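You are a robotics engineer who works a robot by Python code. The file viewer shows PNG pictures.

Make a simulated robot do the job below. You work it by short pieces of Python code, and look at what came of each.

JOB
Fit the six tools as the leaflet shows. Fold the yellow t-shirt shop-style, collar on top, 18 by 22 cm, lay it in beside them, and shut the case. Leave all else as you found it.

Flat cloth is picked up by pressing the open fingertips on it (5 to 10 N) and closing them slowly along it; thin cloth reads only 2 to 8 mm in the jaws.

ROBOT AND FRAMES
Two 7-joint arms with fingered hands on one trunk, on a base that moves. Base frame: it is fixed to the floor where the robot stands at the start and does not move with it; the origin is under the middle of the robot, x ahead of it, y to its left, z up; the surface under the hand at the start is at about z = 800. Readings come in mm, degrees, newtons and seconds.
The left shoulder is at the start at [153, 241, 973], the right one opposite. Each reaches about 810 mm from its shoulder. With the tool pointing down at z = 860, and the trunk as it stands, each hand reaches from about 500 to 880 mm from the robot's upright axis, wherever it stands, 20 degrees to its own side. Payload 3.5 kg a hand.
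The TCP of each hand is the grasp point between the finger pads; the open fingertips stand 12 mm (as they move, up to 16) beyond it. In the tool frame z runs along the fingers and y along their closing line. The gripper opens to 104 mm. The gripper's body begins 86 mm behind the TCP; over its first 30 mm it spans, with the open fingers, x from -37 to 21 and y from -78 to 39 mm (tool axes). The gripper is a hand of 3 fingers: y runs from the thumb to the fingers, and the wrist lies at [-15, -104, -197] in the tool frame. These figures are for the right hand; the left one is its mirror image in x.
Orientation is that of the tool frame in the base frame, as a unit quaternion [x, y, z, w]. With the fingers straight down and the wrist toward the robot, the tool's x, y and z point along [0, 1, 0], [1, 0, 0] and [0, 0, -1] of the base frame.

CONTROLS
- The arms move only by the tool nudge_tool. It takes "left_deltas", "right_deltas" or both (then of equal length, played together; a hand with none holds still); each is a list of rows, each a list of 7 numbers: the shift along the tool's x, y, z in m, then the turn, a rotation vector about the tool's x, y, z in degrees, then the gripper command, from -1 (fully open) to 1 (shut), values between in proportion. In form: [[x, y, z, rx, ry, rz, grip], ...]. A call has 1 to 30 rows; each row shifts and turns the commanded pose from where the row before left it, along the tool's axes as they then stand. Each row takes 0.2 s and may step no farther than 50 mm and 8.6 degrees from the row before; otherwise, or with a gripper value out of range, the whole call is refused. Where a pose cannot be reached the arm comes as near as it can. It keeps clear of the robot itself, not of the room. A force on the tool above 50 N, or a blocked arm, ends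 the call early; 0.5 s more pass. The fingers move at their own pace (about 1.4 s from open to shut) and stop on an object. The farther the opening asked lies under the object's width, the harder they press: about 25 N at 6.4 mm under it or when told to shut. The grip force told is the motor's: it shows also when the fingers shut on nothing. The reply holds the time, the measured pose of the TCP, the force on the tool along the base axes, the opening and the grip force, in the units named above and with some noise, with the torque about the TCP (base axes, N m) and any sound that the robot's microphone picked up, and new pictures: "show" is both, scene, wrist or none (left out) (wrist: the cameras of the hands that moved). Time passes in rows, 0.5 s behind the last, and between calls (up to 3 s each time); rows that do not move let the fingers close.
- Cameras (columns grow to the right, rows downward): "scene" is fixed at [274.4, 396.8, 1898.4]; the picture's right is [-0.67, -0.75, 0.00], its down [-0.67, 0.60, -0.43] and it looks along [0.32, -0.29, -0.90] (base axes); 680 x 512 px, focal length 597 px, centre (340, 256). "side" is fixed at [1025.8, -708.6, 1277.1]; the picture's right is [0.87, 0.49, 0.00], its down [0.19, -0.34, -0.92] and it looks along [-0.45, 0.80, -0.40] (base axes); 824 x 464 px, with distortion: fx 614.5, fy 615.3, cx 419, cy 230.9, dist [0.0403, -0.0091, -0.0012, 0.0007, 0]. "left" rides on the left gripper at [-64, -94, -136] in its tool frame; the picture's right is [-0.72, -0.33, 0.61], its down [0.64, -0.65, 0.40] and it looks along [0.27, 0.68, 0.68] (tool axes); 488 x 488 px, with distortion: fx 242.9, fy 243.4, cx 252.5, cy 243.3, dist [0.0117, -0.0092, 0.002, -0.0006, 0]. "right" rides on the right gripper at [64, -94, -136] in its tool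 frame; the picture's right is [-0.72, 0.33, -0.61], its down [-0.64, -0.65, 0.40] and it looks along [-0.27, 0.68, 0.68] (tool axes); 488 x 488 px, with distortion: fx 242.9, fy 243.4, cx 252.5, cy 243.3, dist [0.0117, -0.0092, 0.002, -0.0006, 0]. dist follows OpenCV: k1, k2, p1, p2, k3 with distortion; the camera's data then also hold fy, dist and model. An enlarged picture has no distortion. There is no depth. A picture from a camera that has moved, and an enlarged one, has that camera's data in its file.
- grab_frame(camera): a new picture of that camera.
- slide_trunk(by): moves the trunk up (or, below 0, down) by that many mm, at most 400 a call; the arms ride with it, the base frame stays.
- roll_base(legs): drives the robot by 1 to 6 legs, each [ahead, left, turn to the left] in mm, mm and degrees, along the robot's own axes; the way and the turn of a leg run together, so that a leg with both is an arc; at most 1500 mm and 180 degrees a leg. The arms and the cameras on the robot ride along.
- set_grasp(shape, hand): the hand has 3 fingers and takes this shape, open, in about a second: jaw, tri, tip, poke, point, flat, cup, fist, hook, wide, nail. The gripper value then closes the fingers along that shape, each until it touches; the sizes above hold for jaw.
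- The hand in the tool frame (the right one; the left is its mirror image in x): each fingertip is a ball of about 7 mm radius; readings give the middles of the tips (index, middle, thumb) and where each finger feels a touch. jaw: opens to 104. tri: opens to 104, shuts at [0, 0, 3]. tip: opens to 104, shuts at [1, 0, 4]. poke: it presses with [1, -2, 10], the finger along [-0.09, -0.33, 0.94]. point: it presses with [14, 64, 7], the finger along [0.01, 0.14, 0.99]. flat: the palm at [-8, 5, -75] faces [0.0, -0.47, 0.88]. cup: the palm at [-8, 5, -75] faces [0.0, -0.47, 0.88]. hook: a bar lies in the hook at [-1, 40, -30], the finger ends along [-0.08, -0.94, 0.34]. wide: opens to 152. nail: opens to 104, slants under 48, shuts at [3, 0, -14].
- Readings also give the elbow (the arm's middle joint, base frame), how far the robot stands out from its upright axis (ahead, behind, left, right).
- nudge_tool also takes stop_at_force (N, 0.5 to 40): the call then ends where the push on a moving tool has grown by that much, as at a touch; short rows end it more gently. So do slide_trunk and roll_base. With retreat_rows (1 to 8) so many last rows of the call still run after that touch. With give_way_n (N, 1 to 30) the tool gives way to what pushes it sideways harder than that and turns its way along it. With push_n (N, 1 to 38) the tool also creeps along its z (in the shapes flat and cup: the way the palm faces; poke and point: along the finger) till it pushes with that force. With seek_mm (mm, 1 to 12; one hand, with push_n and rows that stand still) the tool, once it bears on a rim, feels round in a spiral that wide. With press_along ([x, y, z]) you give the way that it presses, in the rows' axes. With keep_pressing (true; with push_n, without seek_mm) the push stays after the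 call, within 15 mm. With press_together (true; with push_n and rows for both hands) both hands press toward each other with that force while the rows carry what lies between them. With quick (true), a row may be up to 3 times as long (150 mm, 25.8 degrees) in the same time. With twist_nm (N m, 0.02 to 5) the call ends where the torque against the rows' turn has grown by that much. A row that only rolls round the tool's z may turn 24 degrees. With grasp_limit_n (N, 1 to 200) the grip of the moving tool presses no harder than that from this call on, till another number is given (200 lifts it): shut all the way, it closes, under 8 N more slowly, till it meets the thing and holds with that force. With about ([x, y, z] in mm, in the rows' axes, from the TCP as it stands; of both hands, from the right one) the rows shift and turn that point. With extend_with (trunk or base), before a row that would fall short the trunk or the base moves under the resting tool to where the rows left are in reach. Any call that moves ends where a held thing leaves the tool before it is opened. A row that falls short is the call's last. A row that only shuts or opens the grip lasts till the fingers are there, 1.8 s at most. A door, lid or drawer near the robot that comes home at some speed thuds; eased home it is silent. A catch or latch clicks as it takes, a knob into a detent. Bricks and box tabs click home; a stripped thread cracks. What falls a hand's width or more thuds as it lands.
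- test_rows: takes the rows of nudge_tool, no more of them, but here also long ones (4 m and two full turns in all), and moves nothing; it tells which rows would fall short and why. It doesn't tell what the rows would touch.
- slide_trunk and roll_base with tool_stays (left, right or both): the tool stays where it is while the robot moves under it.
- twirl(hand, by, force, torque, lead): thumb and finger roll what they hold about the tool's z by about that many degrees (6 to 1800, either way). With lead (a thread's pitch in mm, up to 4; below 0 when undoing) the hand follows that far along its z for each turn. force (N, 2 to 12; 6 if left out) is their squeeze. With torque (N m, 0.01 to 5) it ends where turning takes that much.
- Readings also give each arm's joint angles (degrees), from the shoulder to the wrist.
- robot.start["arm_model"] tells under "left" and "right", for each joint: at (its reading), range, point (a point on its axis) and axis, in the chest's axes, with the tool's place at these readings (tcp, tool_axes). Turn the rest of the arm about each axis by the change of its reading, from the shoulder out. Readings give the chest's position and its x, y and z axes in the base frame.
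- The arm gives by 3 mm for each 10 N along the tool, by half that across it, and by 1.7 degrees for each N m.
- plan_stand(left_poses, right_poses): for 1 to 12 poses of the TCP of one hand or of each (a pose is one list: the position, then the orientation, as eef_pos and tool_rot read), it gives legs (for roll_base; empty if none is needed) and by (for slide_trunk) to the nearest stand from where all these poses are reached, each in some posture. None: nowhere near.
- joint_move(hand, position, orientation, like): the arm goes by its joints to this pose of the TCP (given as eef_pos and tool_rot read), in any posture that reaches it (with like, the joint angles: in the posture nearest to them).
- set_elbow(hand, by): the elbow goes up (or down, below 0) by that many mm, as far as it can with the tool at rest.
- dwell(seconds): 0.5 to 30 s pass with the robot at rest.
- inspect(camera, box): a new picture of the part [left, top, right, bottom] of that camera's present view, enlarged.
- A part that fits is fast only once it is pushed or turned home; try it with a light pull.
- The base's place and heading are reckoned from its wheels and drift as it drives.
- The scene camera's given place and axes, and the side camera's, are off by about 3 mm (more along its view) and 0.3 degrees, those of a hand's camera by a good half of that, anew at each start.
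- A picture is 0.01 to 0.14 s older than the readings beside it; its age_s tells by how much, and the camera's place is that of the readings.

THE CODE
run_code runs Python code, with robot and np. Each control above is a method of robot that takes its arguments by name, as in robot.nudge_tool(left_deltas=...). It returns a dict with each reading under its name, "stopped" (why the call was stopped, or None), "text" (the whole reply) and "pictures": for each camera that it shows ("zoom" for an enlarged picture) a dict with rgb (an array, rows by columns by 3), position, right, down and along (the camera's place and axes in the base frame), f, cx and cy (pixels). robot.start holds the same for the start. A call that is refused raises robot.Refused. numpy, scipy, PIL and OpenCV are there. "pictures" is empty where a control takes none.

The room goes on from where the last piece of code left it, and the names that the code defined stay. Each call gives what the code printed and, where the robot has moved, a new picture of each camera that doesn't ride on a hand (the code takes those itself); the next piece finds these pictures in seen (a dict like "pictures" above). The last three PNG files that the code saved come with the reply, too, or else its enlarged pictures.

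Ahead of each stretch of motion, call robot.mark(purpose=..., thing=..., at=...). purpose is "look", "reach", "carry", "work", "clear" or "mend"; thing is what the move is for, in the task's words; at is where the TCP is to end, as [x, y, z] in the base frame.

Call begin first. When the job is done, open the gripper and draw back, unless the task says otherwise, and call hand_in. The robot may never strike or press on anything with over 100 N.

Request:
begin()

```text
The code runs in /workdir/runs/start0.
time: 0.0
left_eef_pos: [465.7, 177.1, 1020.9]
left_tool_rot: [0.708, 0.707, 0.0, 0.0]
left_ft_force: [-0.3, 0.5, -0.3]
left_torque: [0.02, -0.03, 0.0]
left_width: 104.0
left_gripper_force: 0.1
left_shape: jaw
left_fingertips: [[-6.0, 58.0, 3.6], [11.4, 58.4, 3.5], [-0.8, -58.4, 2.0]]
left_joint angles: [132.6, 43.6, -56.1, 123.8, 92.6, -115.2, 77.3]
left_elbow: [363.7, 429.7, 1071.7]
right_eef_pos: [508.4, -214.2, 969.0]
right_tool_rot: [0.707, 0.707, 0.0, 0.0]
right_ft_force: [-0.1, 0.4, 0.3]
right_torque: [0.01, -0.04, 0.01]
right_width: 103.7
right_gripper_force: 0.1
right_shape: jaw
right_fingertips: [[5.5, 58.0, 2.8], [-10.6, 59.7, 3.6], [-0.1, -58.8, 2.3]]
right_joint angles: [113.5, 47.9, -46.7, 125.4, 79.0, -115.2, 66.1]
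right_elbow: [369.7, -452.3, 999.9]
trunk travel left (down, up): [-75.0, 679.0]
robot x, y, heading: [-0.6, -0.3, -0.2]
stands out: [584.0, 240.0, 504.0, 524.0]
chest position: [134.3, 0.6, 981.7]
chest axes: [[0.9282, 0.0, -0.3722], [0.0, 1.0, 0.0], [0.3722, 0.0, 0.9282]]
at 0 s; pictures: scene, side
```

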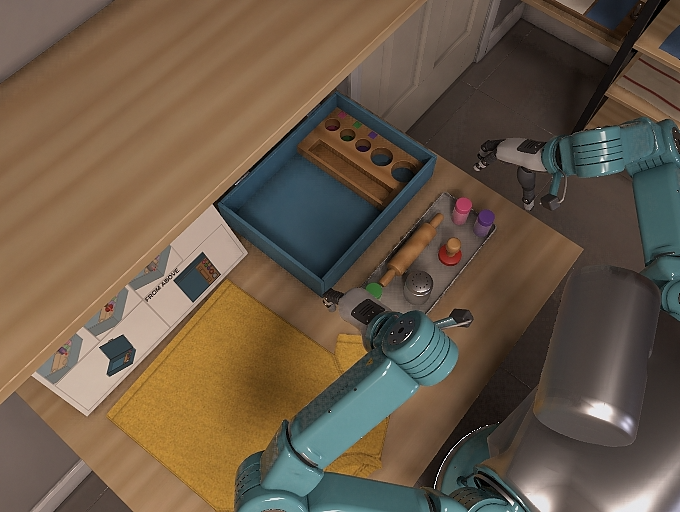

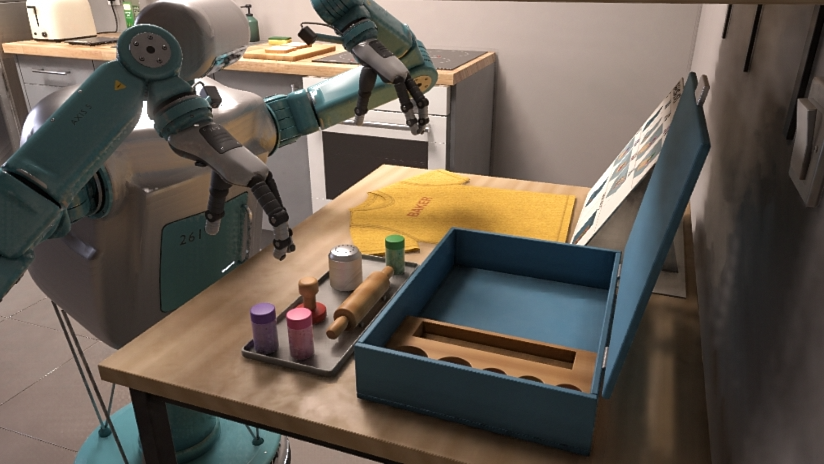

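```python
from PIL import Image
import cv2
print(robot.start.keys())
print(robot.start['arm_model'])
def save(p,name):
    Image.fromarray(p['rgb']).save(name)
r=robot.inspect(camera='scene',box=[20,190,260,420]); z1=r['pictures']['zoom']; save(z1,'z1.png'); print({k:v for k,v in z1.items() if k!='rgb'}, z1['rgb'].shape)
r=robot.inspect(camera='scene',box=[280,85,450,225]); z2=r['pictures']['zoom']; save(z2,'z2.png')
r=robot.inspect(camera='scene',box=[350,180,510,320]); z3=r['pictures']['zoom']; save(z3,'z3.png')
```

```text
dict_keys(['stopped', 'text', 'time', 'left_eef_pos', 'left_tool_rot', 'left_ft_force', 'left_torque', 'left_width', 'left_gripper_force', 'left_shape', 'left_fingertips', 'left_joint angles', 'left_elbow', 'right_eef_pos', 'right_tool_rot', 'right_ft_force', 'right_torque', 'right_width', 'right_gripper_force', 'right_shape', 'right_fingertips', 'right_joint angles', 'right_elbow', 'trunk travel left (down, up)', 'robot x, y, heading', 'stands out', 'chest position', 'chest axes', 'pictures', 'arm_model'])
{'left': {'at': [132.57, 43.56, -56.06, 123.84, 92.57, -115.17, 77.34], 'range': [[-66.0, 170.0], [-23.0, 147.0], [-147.0, 147.0], [2.0, 144.0], [-164.0, 164.0], [-115.0, 115.0], [-172.0, 172.0]], 'point': [[20.0, 173.5, 0.0], [20.0, 240.5, 0.0], [68.3, 302.9, 44.4], [182.2, 431.1, 170.8], [172.4, 359.2, 230.0], [123.0, 192.1, 303.7], [170.0, 192.1, 275.3]], 'axis': [[0.0, -1.0, 0.0], [-0.6764, 0.0, 0.7365], [-0.5337, -0.6891, -0.4902], [0.8446, -0.4046, -0.3508], [0.2611, 0.8831, -0.3898], [-0.5049, -0.2192, -0.8349], [-0.8557, -0.0001, 0.5175]], 'slides': [False, False, False, False, False, False, False], 'tcp': [293.3, 177.0, 159.5], 'tool_axes': [[-0.0001, 1.0, 0.0001], [0.9283, 0.0001, 0.372], [0.372, 0.0001, -0.9283]]}, 'right': {'at': [113.45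, 47.95, -46.72, 125.44, 78.95, -115.17, 66.1], 'range': [[-66.0, 170.0], [-23.0, 147.0], [-147.0, 147.0], [2.0, 144.0], [-164.0, 164.0], [-115.0, 115.0], [-172.0, 172.0]], 'point': [[20.0, -173.5, 0.0], [20.0, -240.5, 0.0], [75.6, -307.7, 24.1], [211.7, -450.5, 104.7], [214.3, -386.0, 172.5], [181.2, -229.3, 273.4], [228.3, -229.3, 244.9]], 'axis': [[0.0, -1.0, 0.0], [0.398, 0.0, -0.9174], [0.6145, -0.7425, 0.2666], [-0.7568, -0.4592, 0.4653], [-0.1745, 0.8278, 0.5331], [0.4733, -0.4043, 0.7827], [0.8557, 0.0, -0.5175]], 'slides': [False, False, False, False, False, False, False], 'tcp': [351.6, -214.2, 129.1], 'tool_axes': [[-0.0004, 1.0, -0.0007], [0.9282, 0.0007, 0.372], [0.372, -0.0005, -0.9282]]}}
{'position': array([ 274.4,  396.8, 1898.4]), 'right': array([-0.6658, -0.7461,  0.    ]), 'down': array([-0.6735,  0.6011, -0.4303]), 'along': array([ 0.321 , -0.2865, -0.9027]), 'f': 1328.8, 'cx': 756.9, 'cy': 146.9, 'age_s': 0.045} (512, 680, 3)
at 0 s; pictures: z1.png, z2.png, z3.png
```

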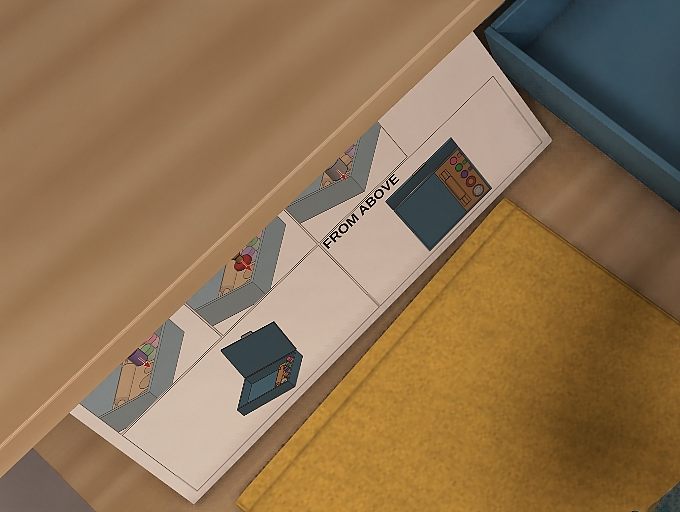

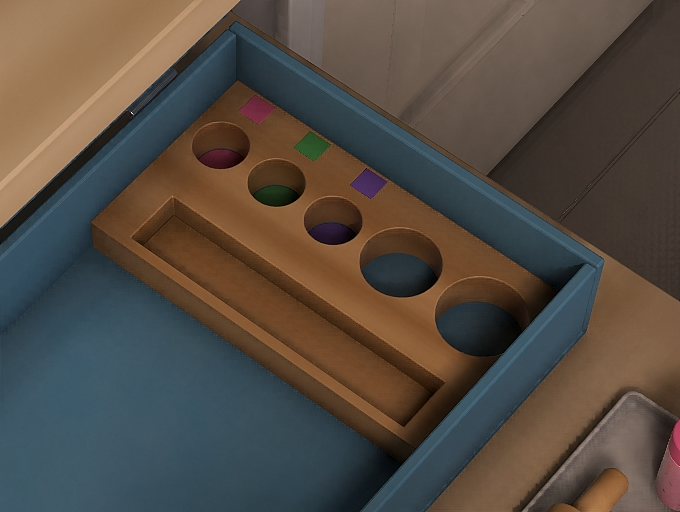

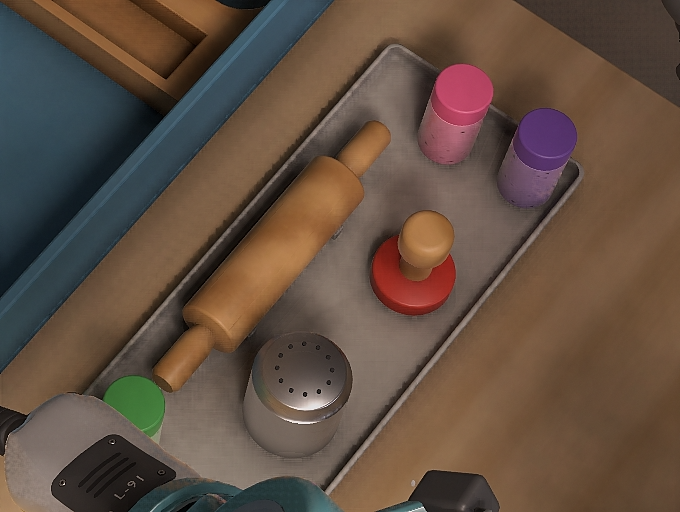

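```python
r=robot.grab_frame(camera='left'); pl=r['pictures']['left']; save(pl,'l.png'); print({k:v for k,v in pl.items() if k!='rgb'})
r=robot.grab_frame(camera='right'); pr=r['pictures']['right']; save(pr,'r.png'); print({k:v for k,v in pr.items() if k!='rgb'})
r=robot.inspect(camera='side',box=[540,60,740,300]); z=r['pictures']['zoom']; save(z,'z3.png')
```

```text
{'position': array([ 370.7,  112.5, 1155.6]), 'right': array([-0.3264, -0.7187, -0.6139]), 'down': array([-0.6531,  0.6409, -0.4032]), 'along': array([ 0.6833,  0.2694, -0.6786]), 'f': 242.9, 'cx': 252.5, 'cy': 243.3, 'fy': 243.4, 'dist': array([ 0.0117, -0.0092,  0.002 , -0.0006,  0.    ]), 'model': 'radial', 'age_s': 0.053}
{'position': array([ 414. , -150.8, 1104.9]), 'right': array([ 0.3265, -0.719 ,  0.6135]), 'down': array([-0.6511, -0.6416, -0.4054]), 'along': array([ 0.6852, -0.2672, -0.6776]), 'f': 242.9, 'cx': 252.5, 'cy': 243.3, 'fy': 243.4, 'dist': array([ 0.0117, -0.0092,  0.002 , -0.0006,  0.    ]), 'model': 'radial', 'age_s': 0.046}
at 0 s; pictures: l.png, r.png, z3.png
```

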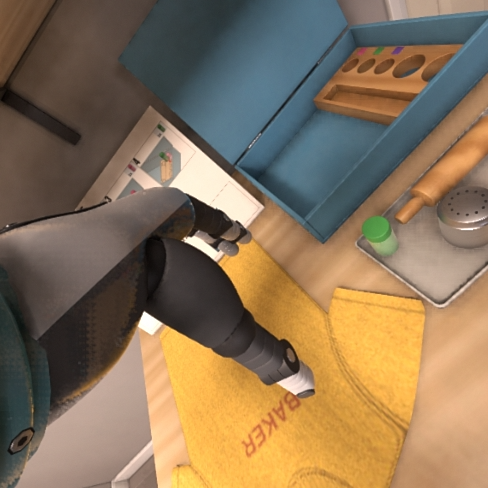

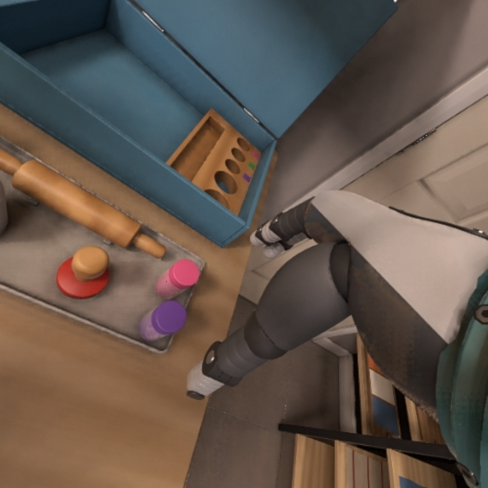

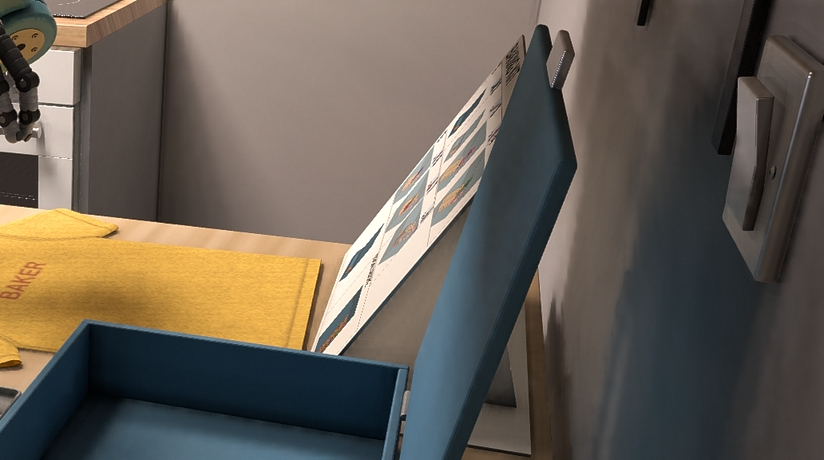

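```python
r=robot.inspect(camera='left',box=[70,95,270,295]); z=r['pictures']['zoom']; save(z,'z1.png')
r=robot.inspect(camera='scene',box=[160,230,240,310]); z=r['pictures']['zoom']; save(z,'z2.png')
r=robot.inspect(camera='scene',box=[25,270,155,400]); z=r['pictures']['zoom']; save(z,'z3.png')
```

```text
at 0 s; pictures: z1.png, z2.png, z3.png
```

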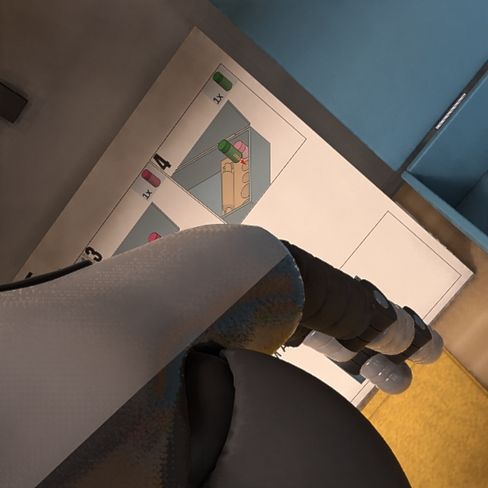

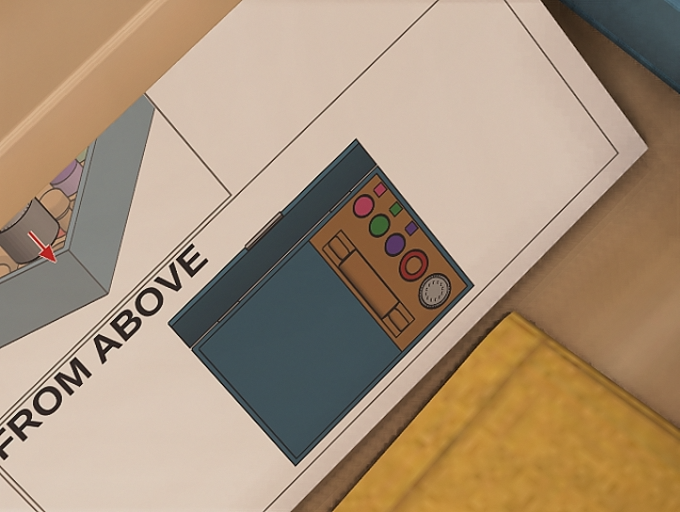

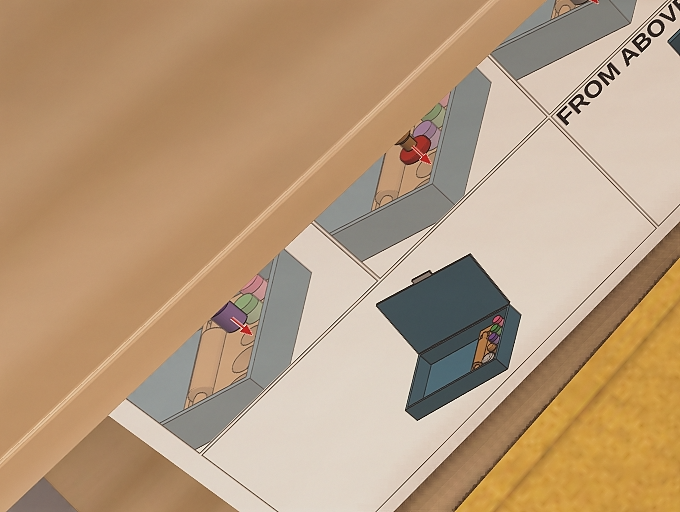

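```python
r=robot.inspect(camera='side',box=[590,70,700,200]); z=r['pictures']['zoom']; save(z,'z1.png'); zs=z
print({k:v for k,v in z.items() if k!='rgb'}, z['rgb'].shape)
r=robot.inspect(camera='side',box=[615,70,695,150]); z=r['pictures']['zoom']; save(z,'z2.png'); zs2=z
r=robot.inspect(camera='left',box=[75,100,185,210]); z=r['pictures']['zoom']; save(z,'z3.png')
```

```text
{'position': array([1025.8, -708.6, 1277.1]), 'right': array([0.8713, 0.4908, 0.    ]), 'down': array([ 0.1939, -0.3443, -0.9186]), 'along': array([-0.4509,  0.8004, -0.3952]), 'f': 2189.7, 'cx': -386.8, 'cy': 568.3, 'age_s': 0.049} (460, 824, 3)
at 0 s; pictures: z1.png, z2.png, z3.png
```

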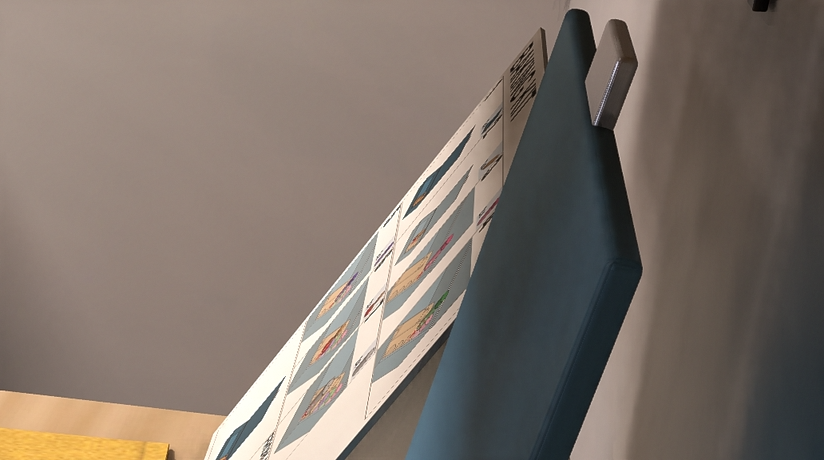

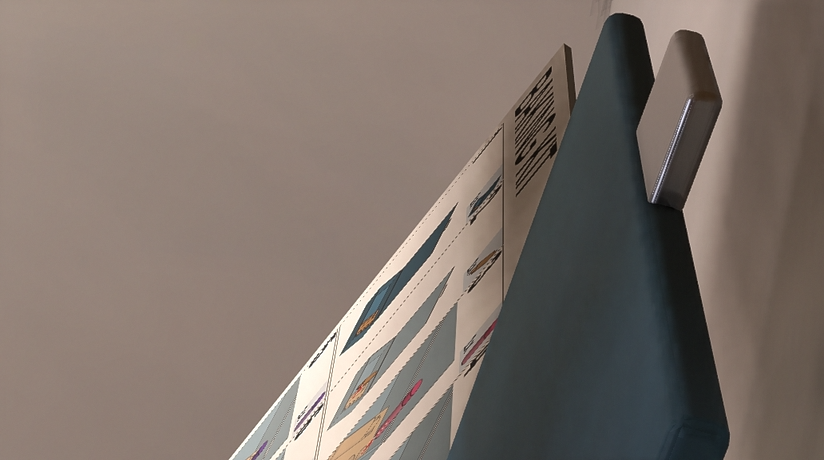

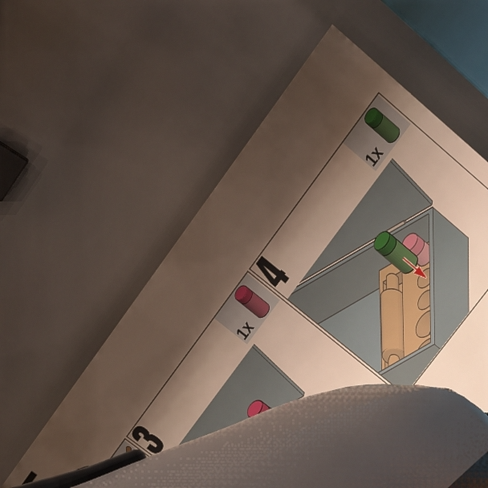

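```python
from scipy.spatial.transform import Rotation as Rot
from scipy.optimize import least_squares
def ray(p,u,v):
    fy=p.get('fy',p['f'])
    x=(u-p['cx'])/p['f']; y=(v-p['cy'])/fy
    if 'dist' in p and p['dist'] is not None and np.any(np.array(p['dist'])!=0):
        K=np.array([[p['f'],0,p['cx']],[0,fy,p['cy']],[0,0,1.]])
        q=cv2.undistortPoints(np.array([[[u,v]]],float),K,np.array(p['dist'],float))[0,0]; x,y=q
    d=np.array(p['along'])+x*np.array(p['right'])+y*np.array(p['down'])
    return np.array(p['position'],float), d/np.linalg.norm(d)
def onz(p,u,v,z):
    o,d=ray(p,u,v); return o+d*(z-o[2])/d[2]
def proj(p,P):
    P=np.atleast_2d(np.array(P,float))-np.array(p['position'])
    X=P@np.array(p['right']);Y=P@np.array(p['down']);Z=P@np.array(p['along'])
    x=X/Z;y=Y/Z
    if 'dist' in p and p['dist'] is not None:
        k1,k2,p1,p2,k3=p['dist']; r2=x*x+y*y; k=1+k1*r2+k2*r2*r2+k3*r2**3
        x,y=x*k+2*p1*x*y+p2*(r2+2*x*x), y*k+p1*(r2+2*y*y)+2*p2*x*y
    return np.stack([p['cx']+p['f']*x,p['cy']+p.get('fy',p['f'])*y],1)
def tri(*obs):
    A=np.zeros((3,3));b=np.zeros(3)
    rs=[ray(*o) for o in obs]
    for o,d in rs:
        M=np.eye(3)-np.outer(d,d);A+=M;b+=M@o
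    P=np.linalg.solve(A,b)
    return P.round(1),[round(float(np.linalg.norm(np.cross(P-o,d))),1) for o,d in rs]
def zoom(cam,box,name=None):
    z=robot.inspect(camera=cam,box=box)['pictures']['zoom']
    if name: save(z,name)
    return z
Z={}
Z['side_tray']=zoom('side',[230,225,430,385],'z1.png')
Z['side_case']=zoom('side',[345,215,645,460],'z2.png')
Z['r_tray']=zoom('right',[0,140,230,370],'z3.png')
Z['sc_rack']=z2; Z['sc_tray']=z3
print({k:v for k,v in robot.start['pictures']['side'].items() if k!='rgb'})
```

```text
{'position': array([1025.8, -708.6, 1277.1]), 'right': array([0.8713, 0.4908, 0.    ]), 'down': array([ 0.1939, -0.3443, -0.9186]), 'along': array([-0.4509,  0.8004, -0.3952]), 'f': 614.5, 'cx': 419.0, 'cy': 230.9, 'fy': 615.3, 'dist': array([ 0.0403, -0.0091, -0.0012,  0.0007,  0.    ]), 'model': 'radial', 'age_s': 0.049}
at 0 s; pictures: z1.png, z2.png, z3.png
```

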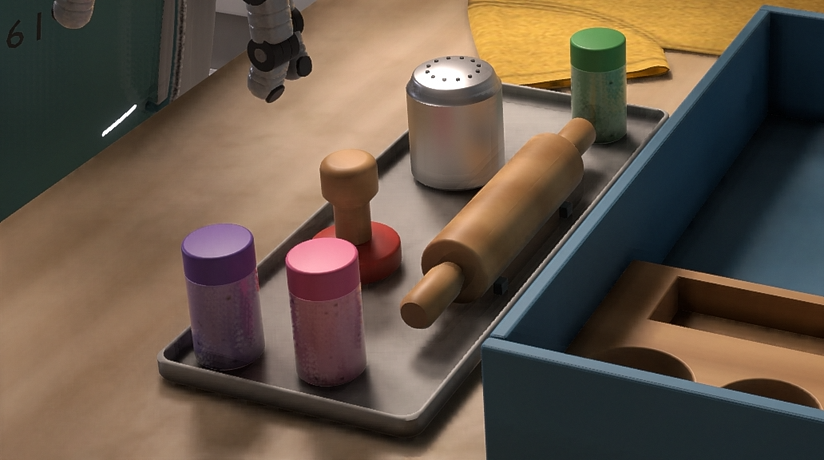

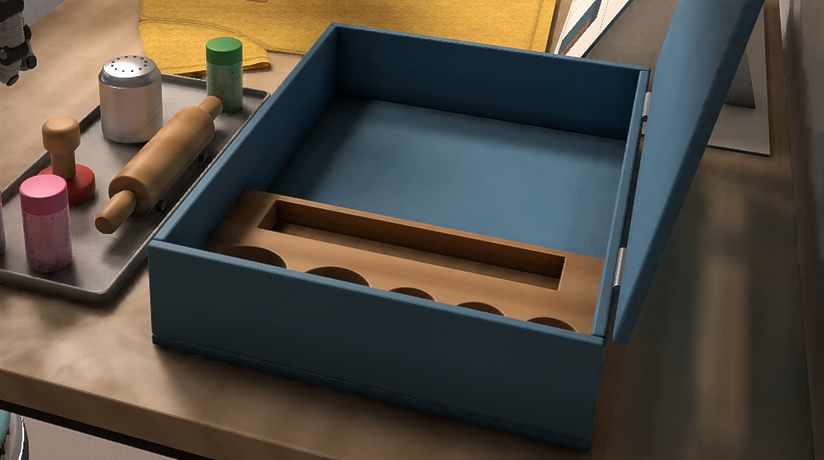

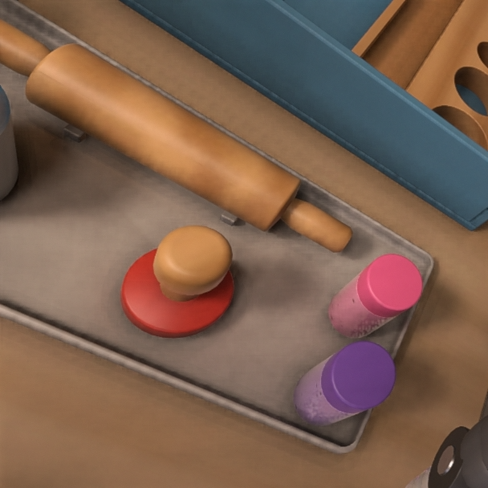

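```python
S=Z['sc_tray'];D=Z['side_tray'];Rr=Z['r_tray']
print('pink',tri((S,464,90),(D,322,255),(Rr,393,283)), tri((S,464,90),(D,322,255)), tri((S,464,90),(Rr,393,283)))
print('purple',tri((S,547,135),(D,218,241),(Rr,364,375)))
print('green',tri((S,134,403),(D,598,39)))
print('stamp',tri((S,427,232),(D,349,158),(Rr,195,253)))
print('shaker',tri((S,305,368),(D,453,70)))
print('pin end',tri((S,378,132),(D,414,314),(Rr,345,240)))
Z['sc_case']=zoom('scene',[205,85,450,300],'z1.png')
Z['l_case']=zoom('left',[225,0,488,263],'z2.png')
Z['r_case']=zoom('right',[0,0,290,290],'z3.png')
```

```text
pink (array([ 556.6, -189.7,  866.9]), [4.5, 1.2, 4.8]) (array([ 559.5, -190.4,  869.4]), [1.5, 1.5]) (array([ 561. , -193.7,  856.3]), [3.9, 3.9])
purple (array([ 508.2, -203. ,  867.6]), [3.8, 0.6, 3.6])
green (array([544.3,  69.7, 870.3]), [1.9, 1.9])
stamp (array([ 510.3, -113. ,  867.9]), [4.3, 1.5, 4.7])
shaker (array([499.9,  -8. , 872.2]), [1.7, 1.7])
pin end (array([ 581.8, -158. ,  826.3]), [4.1, 1.3, 3.7])
at 0 s; pictures: z1.png, z2.png, z3.png
```

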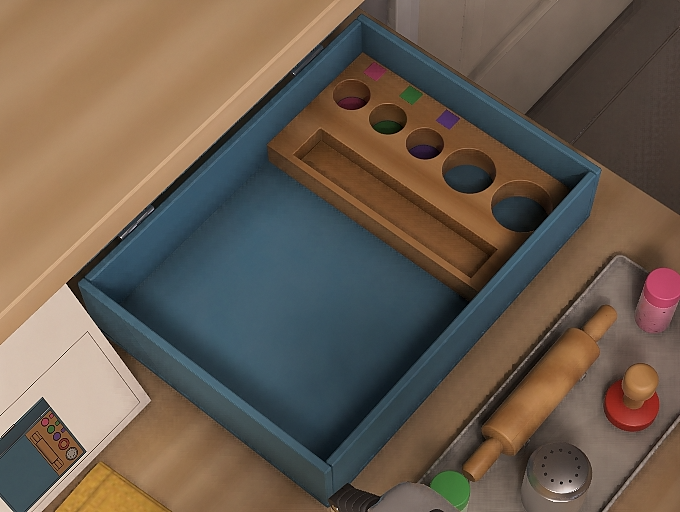

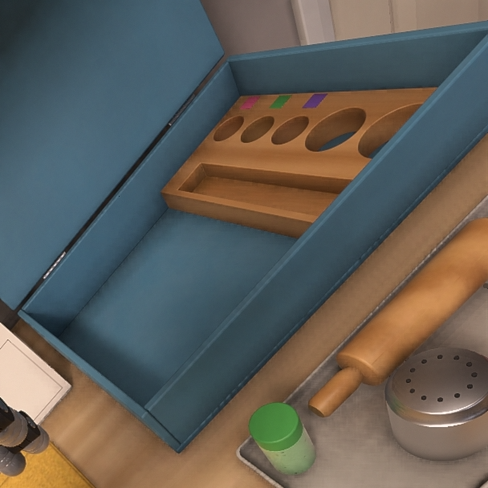

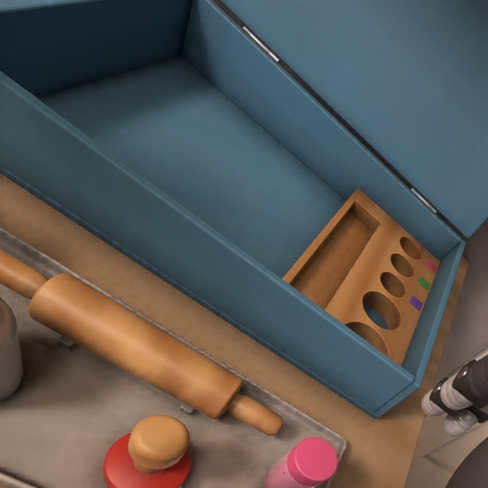

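```python
P0={'scene':robot.start['pictures']['scene'],'side':robot.start['pictures']['side'],'left':pl,'right':pr}
C=Z['sc_case'];DC=Z['side_case'];RC=Z['r_case'];LC=Z['l_case']
pts={}
pts['A']=tri((C,600,171),(DC,150,243),(RC,415,385))
pts['B']=tri((C,361,15),(DC,604,340),(RC,465,240),(LC,225,57))
pts['C']=tri((C,331,467),(DC,333,24),(LC,146,409))
pts['D']=tri((C,80,280),(DC,648,70),(LC,19,312))
pts['Ab']=tri((DC,153,343),(RC,378,417))
pts['Cb']=tri((C,329,507),(LC,180,452))
pts['rackL']=tri((C,268,145),(RC,357,189),(LC,162,192))
pts['pinksq']=tri((C,375,71),(RC,432,265),(LC,249,103))
pts['greensq']=tri((C,411,95),(RC,424,283),(LC,281,102))
pts['purpsq']=tri((C,448,119),(RC,416,302),(LC,315,101))
for k,v in pts.items(): print(k,v)
def crop_at(cam,P,half_px=None,out=240,par=None):
    p=par or P0[cam]; u,v=proj(p,P)[0]
    H,W=p['rgb'].shape[:2]
    hw=W/12; hh=H/12
    l=min(max(u-hw,0),W-2*hw); t=min(max(v-hh,0),H-2*hh)
    z=zoom(cam,[int(l),int(t),int(l+2*hw),int(t+2*hh)])
    return z
def tile(z,P,size=120,scale=2,label=''):
    u,v=proj(z,P)[0]; u0=int(round(u))-size//2; v0=int(round(v))-size//2
    im=np.zeros((size,size,3),np.uint8); H,W=z['rgb'].shape[:2]
    a,b,c,d=max(v0,0),min(v0+size,H),max(u0,0),min(u0+size,W)
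    if b>a and d>c: im[a-v0:b-v0,c-u0:d-u0]=z['rgb'][a:b,c:d]
    im=(255*(im/255.)**0.65).astype(np.uint8)
    im=cv2.resize(im,None,fx=scale,fy=scale,interpolation=cv2.INTER_CUBIC)
    cv2.putText(im,label,(3,14),0,0.45,(255,255,0),1)
    return im,(u0,v0)
T={}
vis={'A':['scene','side','right'],'B':['scene','side','right','left'],'C':['scene','side','left'],'D':['scene','side','left']}
rows=[]
for k,cs in vis.items():
    row=[]
    for c in ['scene','side','right','left']:
        if c in cs:
            z=crop_at(c,pts[k][0]); im,o=tile(z,pts[k][0],label=k+' '+c); T[k,c]=(z,o)
        else: im=np.zeros((240,240,3),np.uint8)
        row.append(im)
    rows.append(np.hstack(row))
Image.fromarray(np.vstack(rows)).save('m.png')
```

```text
A (array([ 668.8, -223.6,  876.3]), [5.4, 1.9, 5.8])
B (array([ 935.5, -182.6,  877.3]), [4.4, 2.9, 5.2, 3.0])
C (array([615.9, 131. , 880.1]), [2.2, 1.3, 2.9])
D (array([878.8, 176.2, 878.1]), [5.3, 2.4, 4.2])
Ab (array([ 668.1, -226.2,  804.4]), [1.1, 1.1])
Cb (array([618.9, 135.2, 795.8]), [2.3, 2.3])
rackL (array([913.1, -47.3, 826.9]), [3.7, 3.8, 0.4])
pinksq (array([ 911.8, -176.6,  828. ]), [2.8, 2.5, 0.9])
greensq (array([ 868.2, -183.5,  827.2]), [2.9, 3.3, 0.4])
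purpsq (array([ 824.6, -189.6,  828.1]), [3.3, 3.5, 0.3])
at 0 s; pictures: m.png
```

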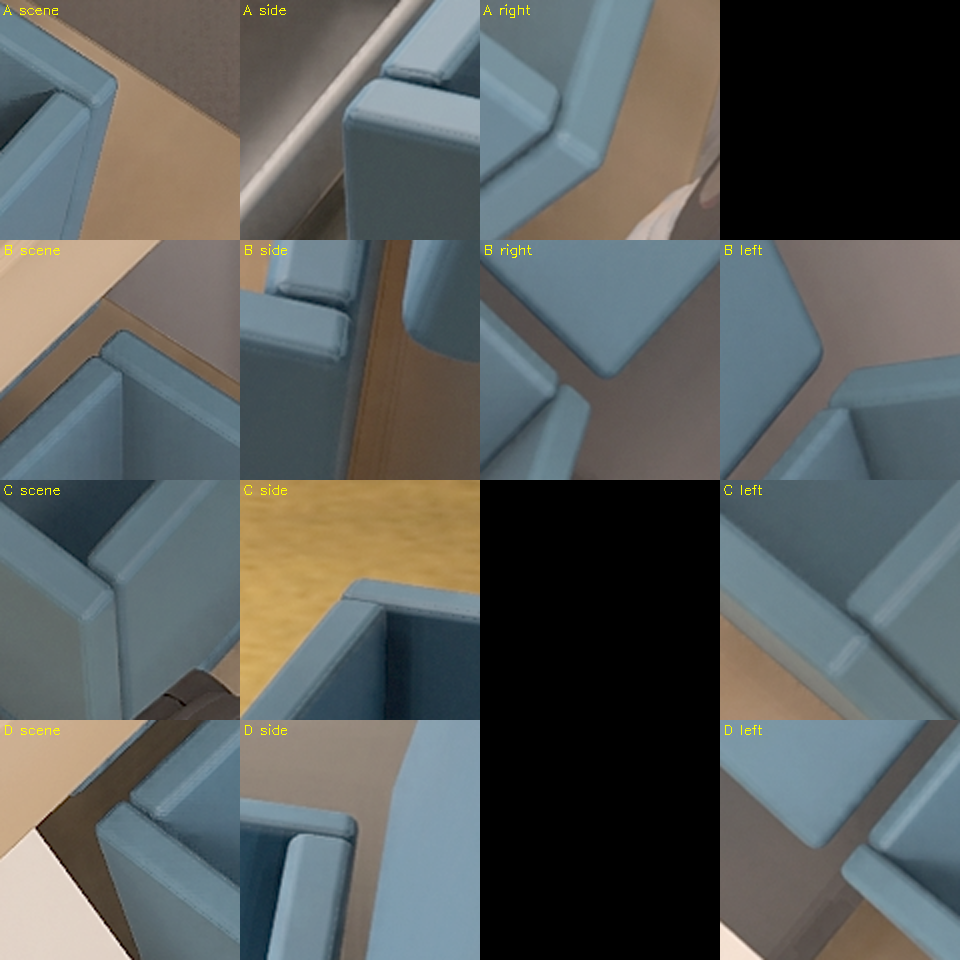

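```python
OBS=[]  # (name, cam, picture, u, v, sigma_px_in_picture)
def addT(k,c,x,y,sig=3,scale=2):
    z,o=T[k,c]; OBS.append((k,c,z,o[0]+(x+0.5)/scale-0.5,o[1]+(y+0.5)/scale-0.5,sig))
for k,c,x,y in [('A','scene',117,79),('A','side',106,114),('A','right',122,162),('B','scene',123,89),('B','side',107,115),('B','right',111,167),('B','left',136,128),('C','scene',86,137),('C','side',116,98),('C','left',118,192),('D','scene',96,108),('D','side',118,97),('D','left',121,152)]: addT(k,c,x,y)
g={'pink':[557,-190,868],'purple':[508,-203,868],'green':[544,70,870],'shaker':[500,-8,872],'greensq':[868,-183,827]}
vis={'pink':['scene','side','right'],'purple':['scene','side','right'],'green':['scene','side','left'],'shaker':['scene','side','left']}
rows=[]
for k,cs in vis.items():
    row=[]
    for c in cs:
        z=crop_at(c,g[k]); im,o=tile(z,g[k],size=300,scale=1,label=k+' '+c); T[k,c]=(z,o)
        row.append(im)
    rows.append(np.hstack(row))
Image.fromarray(np.vstack(rows)).save('m.png')
row=[]
for c in ['scene','right','left']:
    z=crop_at(c,g['greensq']); im,o=tile(z,g['greensq'],size=340,scale=1,label=c); T['sq',c]=(z,o); row.append(im)
Image.fromarray(np.hstack(row)).save('m2.png')
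st=robot.start
def toolR(r,h): return Rot.from_quat(r[h+'_tool_rot']).as_matrix()
def tips(r,h): return np.array(r[h+'_eef_pos'])+np.array(r[h+'_fingertips'])@toolR(r,h).T
rows=[]
for c in ['scene','side']:
    row=[]
    for h,i in [('right',0),('right',2),('left',0),('left',2)]:
        P=tips(st,h)[i]; z=crop_at(c,P); 
        z2_=dict(z); z2_['rgb']=z['rgb'].copy()
        for Q in tips(st,h):
            u,v=proj(z,Q)[0]; rr=7*z['f']/((Q-z['position'])@z['along'])
            cv2.circle(z2_['rgb'],(int(u*16),int(v*16)),int(rr*16),(0,255,0),1,cv2.LINE_AA,4)
        im,o=tile(z2_,P,size=130,scale=2,label=f'{h}{i} {c}'); T[h+str(i),c]=(z,o); row.append(im)
    rows.append(np.hstack(row))
Image.fromarray(np.vstack(rows)).save('m3.png')
```

```text
at 0 s; pictures: m.png, m2.png, m3.png
```

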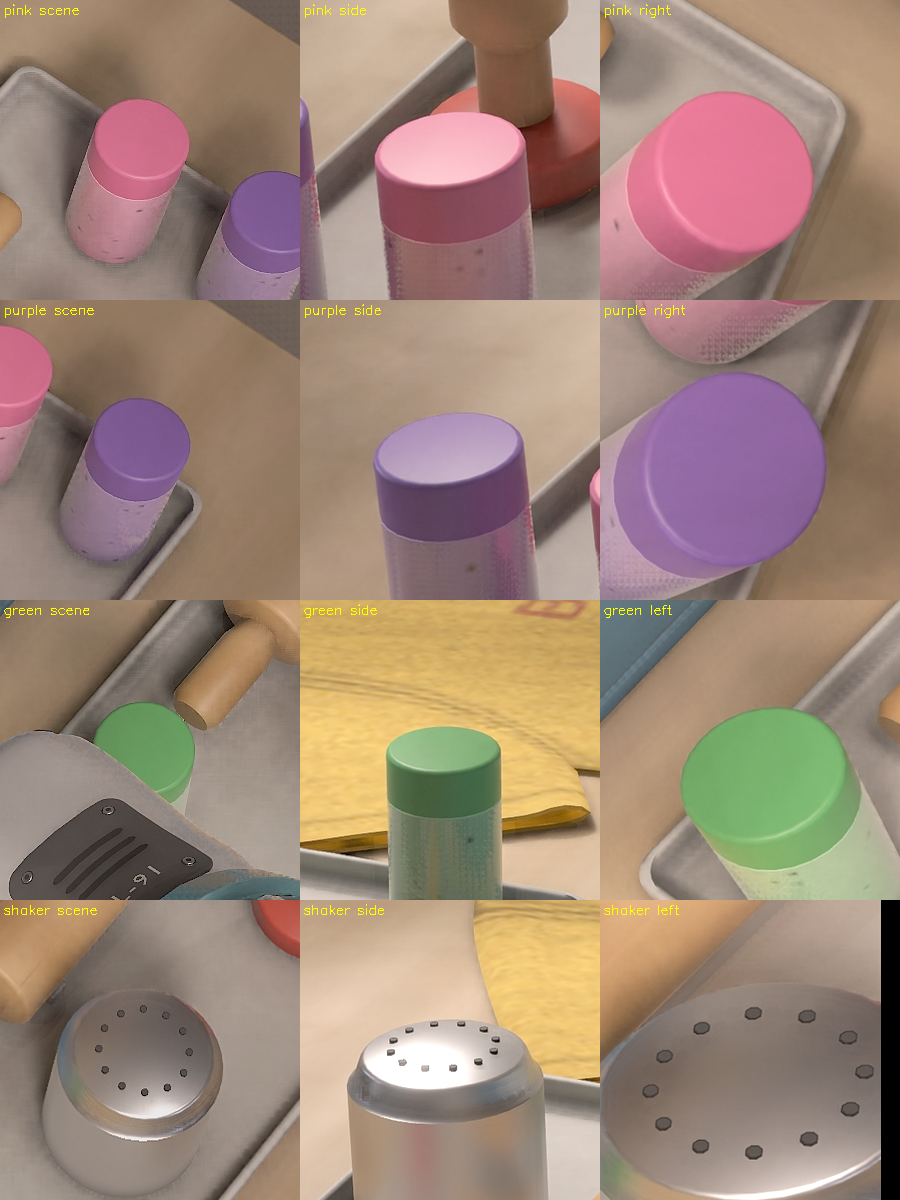

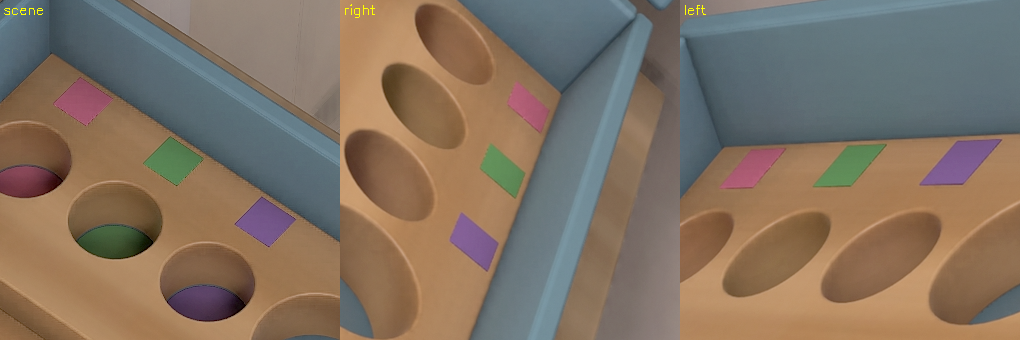

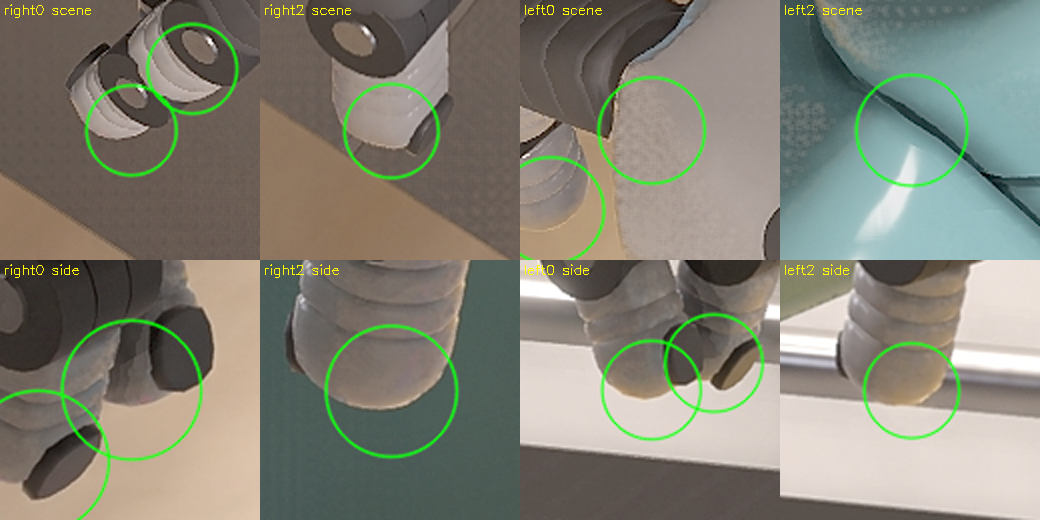

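```python
def addP(name,key,c,x,y,sig=2):
    z,o=T[key,c]; OBS.append((name,c,z,o[0]+x,o[1]+y,sig))
for k,c,x,y in [('pink','scene',142,139),('pink','side',151,149),('pink','right',133,173),('purple','scene',143,137),('purple','side',149,150),('purple','right',135,168),('green','scene',145,143),('green','side',144,150),('green','left',165,178),('shaker','scene',144,150),('shaker','side',143,145),('shaker','left',157,183)]: addP(k,k,c,x,y,2.5)
for k,c,x,y in [('pinksq','scene',82.5,101.5),('greensq','scene',173,161),('purpsq','scene',265,222),('pinksq','right',188,108),('greensq','right',162.5,170.5),('purpsq','right',134,242),('pinksq','left',73.5,168.5),('greensq','left',170,165.5),('purpsq','left',281,162)]: addP(k,'sq',c,x,y,1)
CAMS=['scene','side','left','right']
CORR={c:np.zeros(6) for c in CAMS}
def corr(p,c,x=None):
    x=CORR[c] if x is None else x
    q=dict(p); M=np.stack([p['right'],p['down'],p['along']],1).astype(float)
    q['position']=np.array(p['position'],float)+M@x[:3]
    M2=M@Rot.from_rotvec(np.radians(x[3:])).as_matrix()
    q['right'],q['down'],q['along']=M2.T
    return q
PRI={'scene':[3,3,5,.3,.3,.3],'side':[3,3,5,.3,.3,.3],'left':[1.7,1.7,2.5,.17,.17,.17],'right':[1.7,1.7,2.5,.17,.17,.17]}
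def bundle(extra=None):
    names=sorted({o[0] for o in OBS})
    X0=np.concatenate([CORR[c] for c in CAMS]+[tri(*[(corr(o[2],o[1]),o[3],o[4]) for o in OBS if o[0]==n])[0] for n in names])
    def res(X):
        cc={c:X[6*i:6*i+6] for i,c in enumerate(CAMS)}; P={n:X[24+3*i:27+3*i] for i,n in enumerate(names)}
        r=[cc[c]/np.array(PRI[c]) for c in CAMS]
        for n,c,z,u,v,s in OBS: r.append((proj(corr(z,c,cc[c]),P[n])[0]-[u,v])/s)
        if extra: r.append(extra(P,cc))
        return np.concatenate(r)
    s=least_squares(res,X0); X=s.x
    cov=np.linalg.inv(s.jac.T@s.jac); sd=np.sqrt(np.diag(cov))
    for i,c in enumerate(CAMS): CORR[c]=X[6*i:6*i+6]; print(c,CORR[c].round(2))
    P={n:X[24+3*i:27+3*i] for i,n in enumerate(names)}
    for i,n in enumerate(names): print(n,P[n].round(1),sd[24+3*i:27+3*i].round(1))
    print('res',s.fun[24:].round(1))
    return P
ex=lambda P,cc: np.array([P['A'][2]-P['B'][2],P['A'][2]-P['C'][2],P['A'][2]-P['D'][2],P['pink'][2]-P['purple'][2],P['pink'][2]-P['green'][2],P['pinksq'][2]-P['purpsq'][2],P['pinksq'][2]-P['greensq'][2]])/0.5
PP=bundle(ex)
```

```text
scene [ 1.01  2.56 -0.24 -0.19  0.03  0.01]
side [-0.94  2.25 -0.13 -0.25  0.1   0.06]
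left [ 0.08 -0.15  0.47  0.    0.01  0.15]
right [ 0.73 -1.05 -0.79  0.17 -0.02 -0.06]
A [ 669.6 -227.   872.9] [1.8 1.6 2. ]
B [ 935.8 -185.4  873. ] [2.5 1.7 2. ]
C [613.3 137.6 873. ] [1.8 1.5 2.1]
D [879.4 179.7 872.8] [2.5 1.8 2.1]
green [542.   71.  861.7] [1.7 1.4 2.2]
greensq [ 859.7 -179.   832.3] [2.4 1.7 2.2]
pink [ 556.8 -190.2  861.7] [1.6 1.5 2.2]
pinksq [ 902.3 -172.5  832.1] [2.6 1.7 2.2]
purple [ 508.  -203.7  861.8] [1.5 1.5 2.3]
purpsq [ 817.  -185.7  832.3] [2.3 1.6 2.2]
shaker [497.1  -6.2 865. ] [1.6 1.4 2.3]
res [ 0.  -0.1  0.3 -0.1 -0.1  0.5 -0.3 -0.  -0.3  0.2  0.1 -0.2 -0.2  0.
  0.6 -0.3  0.3  0.2 -0.3  0.4  0.1 -0.   0.1 -0.4  0.1 -0.1  0.1  0.2
 -0.5  0.1  0.1 -0.5 -0.7  0.5  0.1 -0.   0.3  0.3  0.1  1.4 -0.3  0.3
 -0.4 -1.   0.  -0.6  0.4 -0.1  0.2  0.4  0.4  0.1 -0.2 -0.1 -0.1 -0.4
 -0.  -0.3 -0.1  0.2 -0.1 -0.1 -0.2 -0.2  0.1  0.   0.3  0.3 -0.1 -0.1
  0.3 -0.2  0.  -0.3 -0.3]
at 0 s; pictures: none, as the robot has not moved
```

```python
from scipy.ndimage import map_coordinates, gaussian_filter
A_,B_,C_,D_=PP['A'],PP['B'],PP['C'],PP['D']
ex_=(B_-A_+D_-C_); ex_[2]=0; ex_/=np.linalg.norm(ex_); ey_=np.array([-ex_[1],ex_[0],0])
print('yaw',np.degrees(np.arctan2(ex_[1],ex_[0])), np.degrees(np.arctan2((C_-A_)[1],(C_-A_)[0]))-90)
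def case(a,b,z): return np.array([A_[0],A_[1],0])+a*ex_+b*ey_+np.array([0,0,z])
def tocase(P): d=np.array(P)-A_; return np.array([d@ex_,d@ey_,P[2]]).round(1)
SC=corr(Z['sc_rack'],'scene')
for n,(u,v) in dict(pink=(221,145),green=(276.5,182.5),purple=(333,220),stamp=(401,262.5),shaker=(483,316),s1=(174,196),s2=(131,238),s3=(404,427),s4=(445,383),r1=(92,223),r2=(238,81)).items():
    P=onz(SC,u,v,832); print(n,P.round(1),tocase(P))
def circle(c,r,n=72):
    t=np.linspace(0,2*np.pi,n,endpoint=False); return np.array(c)+r*np.stack([np.cos(t),np.sin(t),0*t],1)
def draw(z,curves,col=(0,255,0),im=None,closed=True):
    im=z['rgb'].copy() if im is None else im
    for cv_ in curves:
        q=proj(z,cv_); cv2.polylines(im,[np.round(q*16).astype(np.int32)],closed,col,1,cv2.LINE_AA,4)
    return im
def gam(im,g=0.7): return (255*(im/255.)**g).astype(np.uint8)
Z['sc_h1']=zoom('scene',[312,100,425,185]); Z['sc_h2']=zoom('scene',[292,128,405,213])
Z['sc_pin']=zoom('scene',[365,205,478,290])
for i,k in enumerate(['sc_h1','sc_h2','sc_pin']): Image.fromarray(gam(Z[k]['rgb'])).save(f'z{i}.png')
```

```text
yaw 8.945788103767066 8.793660191672146
pink [ 896.9 -139.   832. ] [238.2  51.6 832. ]
green [ 854.1 -145.4  832. ] [194.9  51.9 832. ]
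purple [ 811.7 -152.1  832. ] [152.   51.8 832. ]
stamp [ 763.  -161.4  832. ] [102.4  50.3 832. ]
shaker [ 704.4 -171.2  832. ] [ 43.1  49.7 832. ]
s1 [887.5 -93.3 832. ] [236.   98.2 832. ]
s2 [881.5 -54.6 832. ] [236.1 137.3 832. ]
s3 [681. -86. 832.] [ 33.2 137.5 832. ]
s4 [ 686.5 -123.3  832. ] [ 32.8  99.8 832. ]
r1 [905.  -44.4 832. ] [260.9 143.8 832. ]
r2 [ 926.2 -178.7  832. ] [260.9   7.8 832. ]
at 0 s; pictures: z0.png, z1.png, z2.png
```

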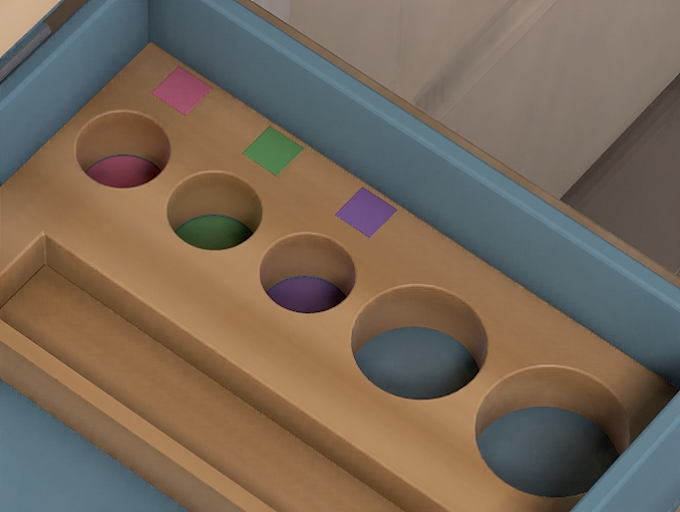

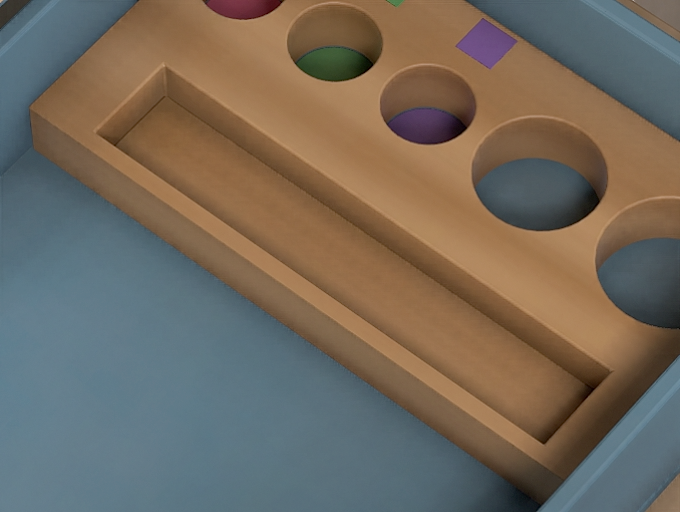

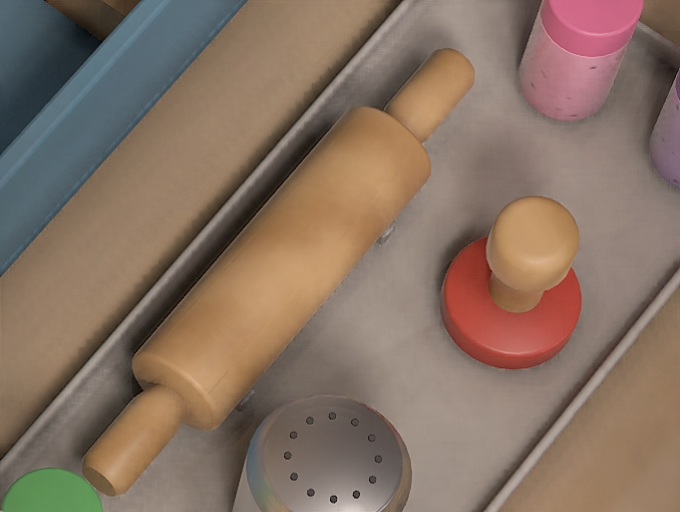

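```python
H1=corr(Z['sc_h1'],'scene');H2=corr(Z['sc_h2'],'scene');PN=corr(Z['sc_pin'],'scene')
def fitcircle(z,c0,r0,w=5,n=90,sign=0,mask=None,it=3):
    g_=gaussian_filter(z['rgb'].astype(float),(1,1,0)); c=np.array(c0,float); r=r0
    for _ in range(it):
        q=proj(z,circle(c,r,n)); t=np.roll(q,-1,0)-np.roll(q,1,0); nn=np.stack([t[:,1],-t[:,0]],1); nn/=np.linalg.norm(nn,axis=1)[:,None]
        s=np.arange(-w,w+.01,.25); Ps=[]
        for qi,ni in zip(q,nn):
            xy=qi+s[:,None]*ni
            pr_=np.stack([map_coordinates(g_[...,k],[xy[:,1],xy[:,0]],order=1,mode='nearest') for k in range(3)],1)
            gr=np.linalg.norm(np.gradient(pr_,axis=0),axis=1); j=gr.argmax()
            Ps.append(onz(z,*xy[j],c[2]))
        Ps=np.array(Ps)
        sol=least_squares(lambda x:np.linalg.norm(Ps[:,:2]-x[:2],axis=1)-x[2],[c[0],c[1],r],loss='cauchy',f_scale=0.2)
        c[:2]=sol.x[:2]; r=sol.x[2]; w=max(2,w*0.6)
    return c,r
HO={}
im=gam(H1['rgb'])
for n,c,r in [('pink',[896.9,-139,832],17.5),('green',[854.1,-145.4,832],17.5),('purple',[811.7,-152.1,832],17.5),('stamp',[763,-161.4,832],25),('shaker',[704.4,-171.2,832],27.5)]:
    c,r=fitcircle(H1,c,r); HO[n]=c; print(n,c.round(1),round(2*r,1),tocase(c))
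    im=draw(H1,[circle(c,r),circle(c-[0,0,26],r)],im=im)
Image.fromarray(im).save('z0.png')
for n,(u,v) in dict(s1=(165,63),s2=(96,132),s3=(545,445),s4=(613,372),r1=(31,108)).items():
    P=onz(H2,u,v,832); print(n,P.round(1),tocase(P))
# depth of slot and of the rack
def depth(z,top,uv):
    zs=np.arange(780,880,.1); e=[np.linalg.norm(proj(z,[top[0],top[1],k])[0]-uv) for k in zs]; j=np.argmin(e); return zs[j].round(1),round(e[j],1)
print('slot floor',depth(H2,onz(H2,165,63,832),(165,96)),'case floor',depth(H2,onz(H2,31,108,832),(32,147)))
DC_=corr(DC,'side');RC_=corr(RC,'right');LC_=corr(LC,'left');C_c=corr(C,'scene')
print('table',tri((DC_,153,343),(RC_,378,417)),depth(DC_,A_,(153,343)),depth(RC_,A_,(378,417)),depth(LC_,C_,(180,452)))
D_t=corr(Z['side_tray'],'side');R_t=corr(Z['r_tray'],'right')
print('pin near end',tri((PN,457,66),(D_t,414,314),(R_t,343,239)))
print('pin left end',tri((PN,101,477),(LC_,320,407)))
print('stamp top',tri((PN,537,232),(D_t,349,158),(R_t,195,253)))
```

```text
pink [ 896.6 -138.5  832. ] 34.5 [238.   52.1 832. ]
green [ 854.  -145.1  832. ] 34.5 [194.9  52.2 832. ]
purple [ 811.3 -151.7  832. ] 34.5 [151.7  52.3 832. ]
stamp [ 763.  -161.1  832. ] 48.6 [102.5  50.5 832. ]
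shaker [ 704.6 -170.1  832. ] 54.3 [ 43.4  50.7 832. ]
s1 [888.  -93.3 832. ] [236.5  98.1 832. ]
s2 [881.7 -55.1 832. ] [236.2 136.8 832. ]
s3 [680.6 -85.8 832. ] [ 32.8 137.7 832. ]
s4 [ 686.2 -123.5  832. ] [ 32.4  99.6 832. ]
r1 [905.2 -44.4 832. ] [261.1 143.7 832. ]
slot floor (np.float64(812.1), np.float64(1.8)) case floor (np.float64(808.3), np.float64(3.4))
table (array([ 671.5, -227.7,  801.2]), [1.1, 1.1]) (np.float64(799.3), np.float64(0.1)) (np.float64(804.2), np.float64(0.8)) (np.float64(800.7), np.float64(1.2))
pin near end (array([ 581.2, -157.4,  820.9]), [0.6, 0.8, 1.3])
pin left end (array([552.1,  36.4, 820.1]), [1.5, 1.5])
stamp top (array([ 509.4, -112.3,  861.8]), [0.5, 0.6, 0.9])
at 0 s; pictures: z0.png
```

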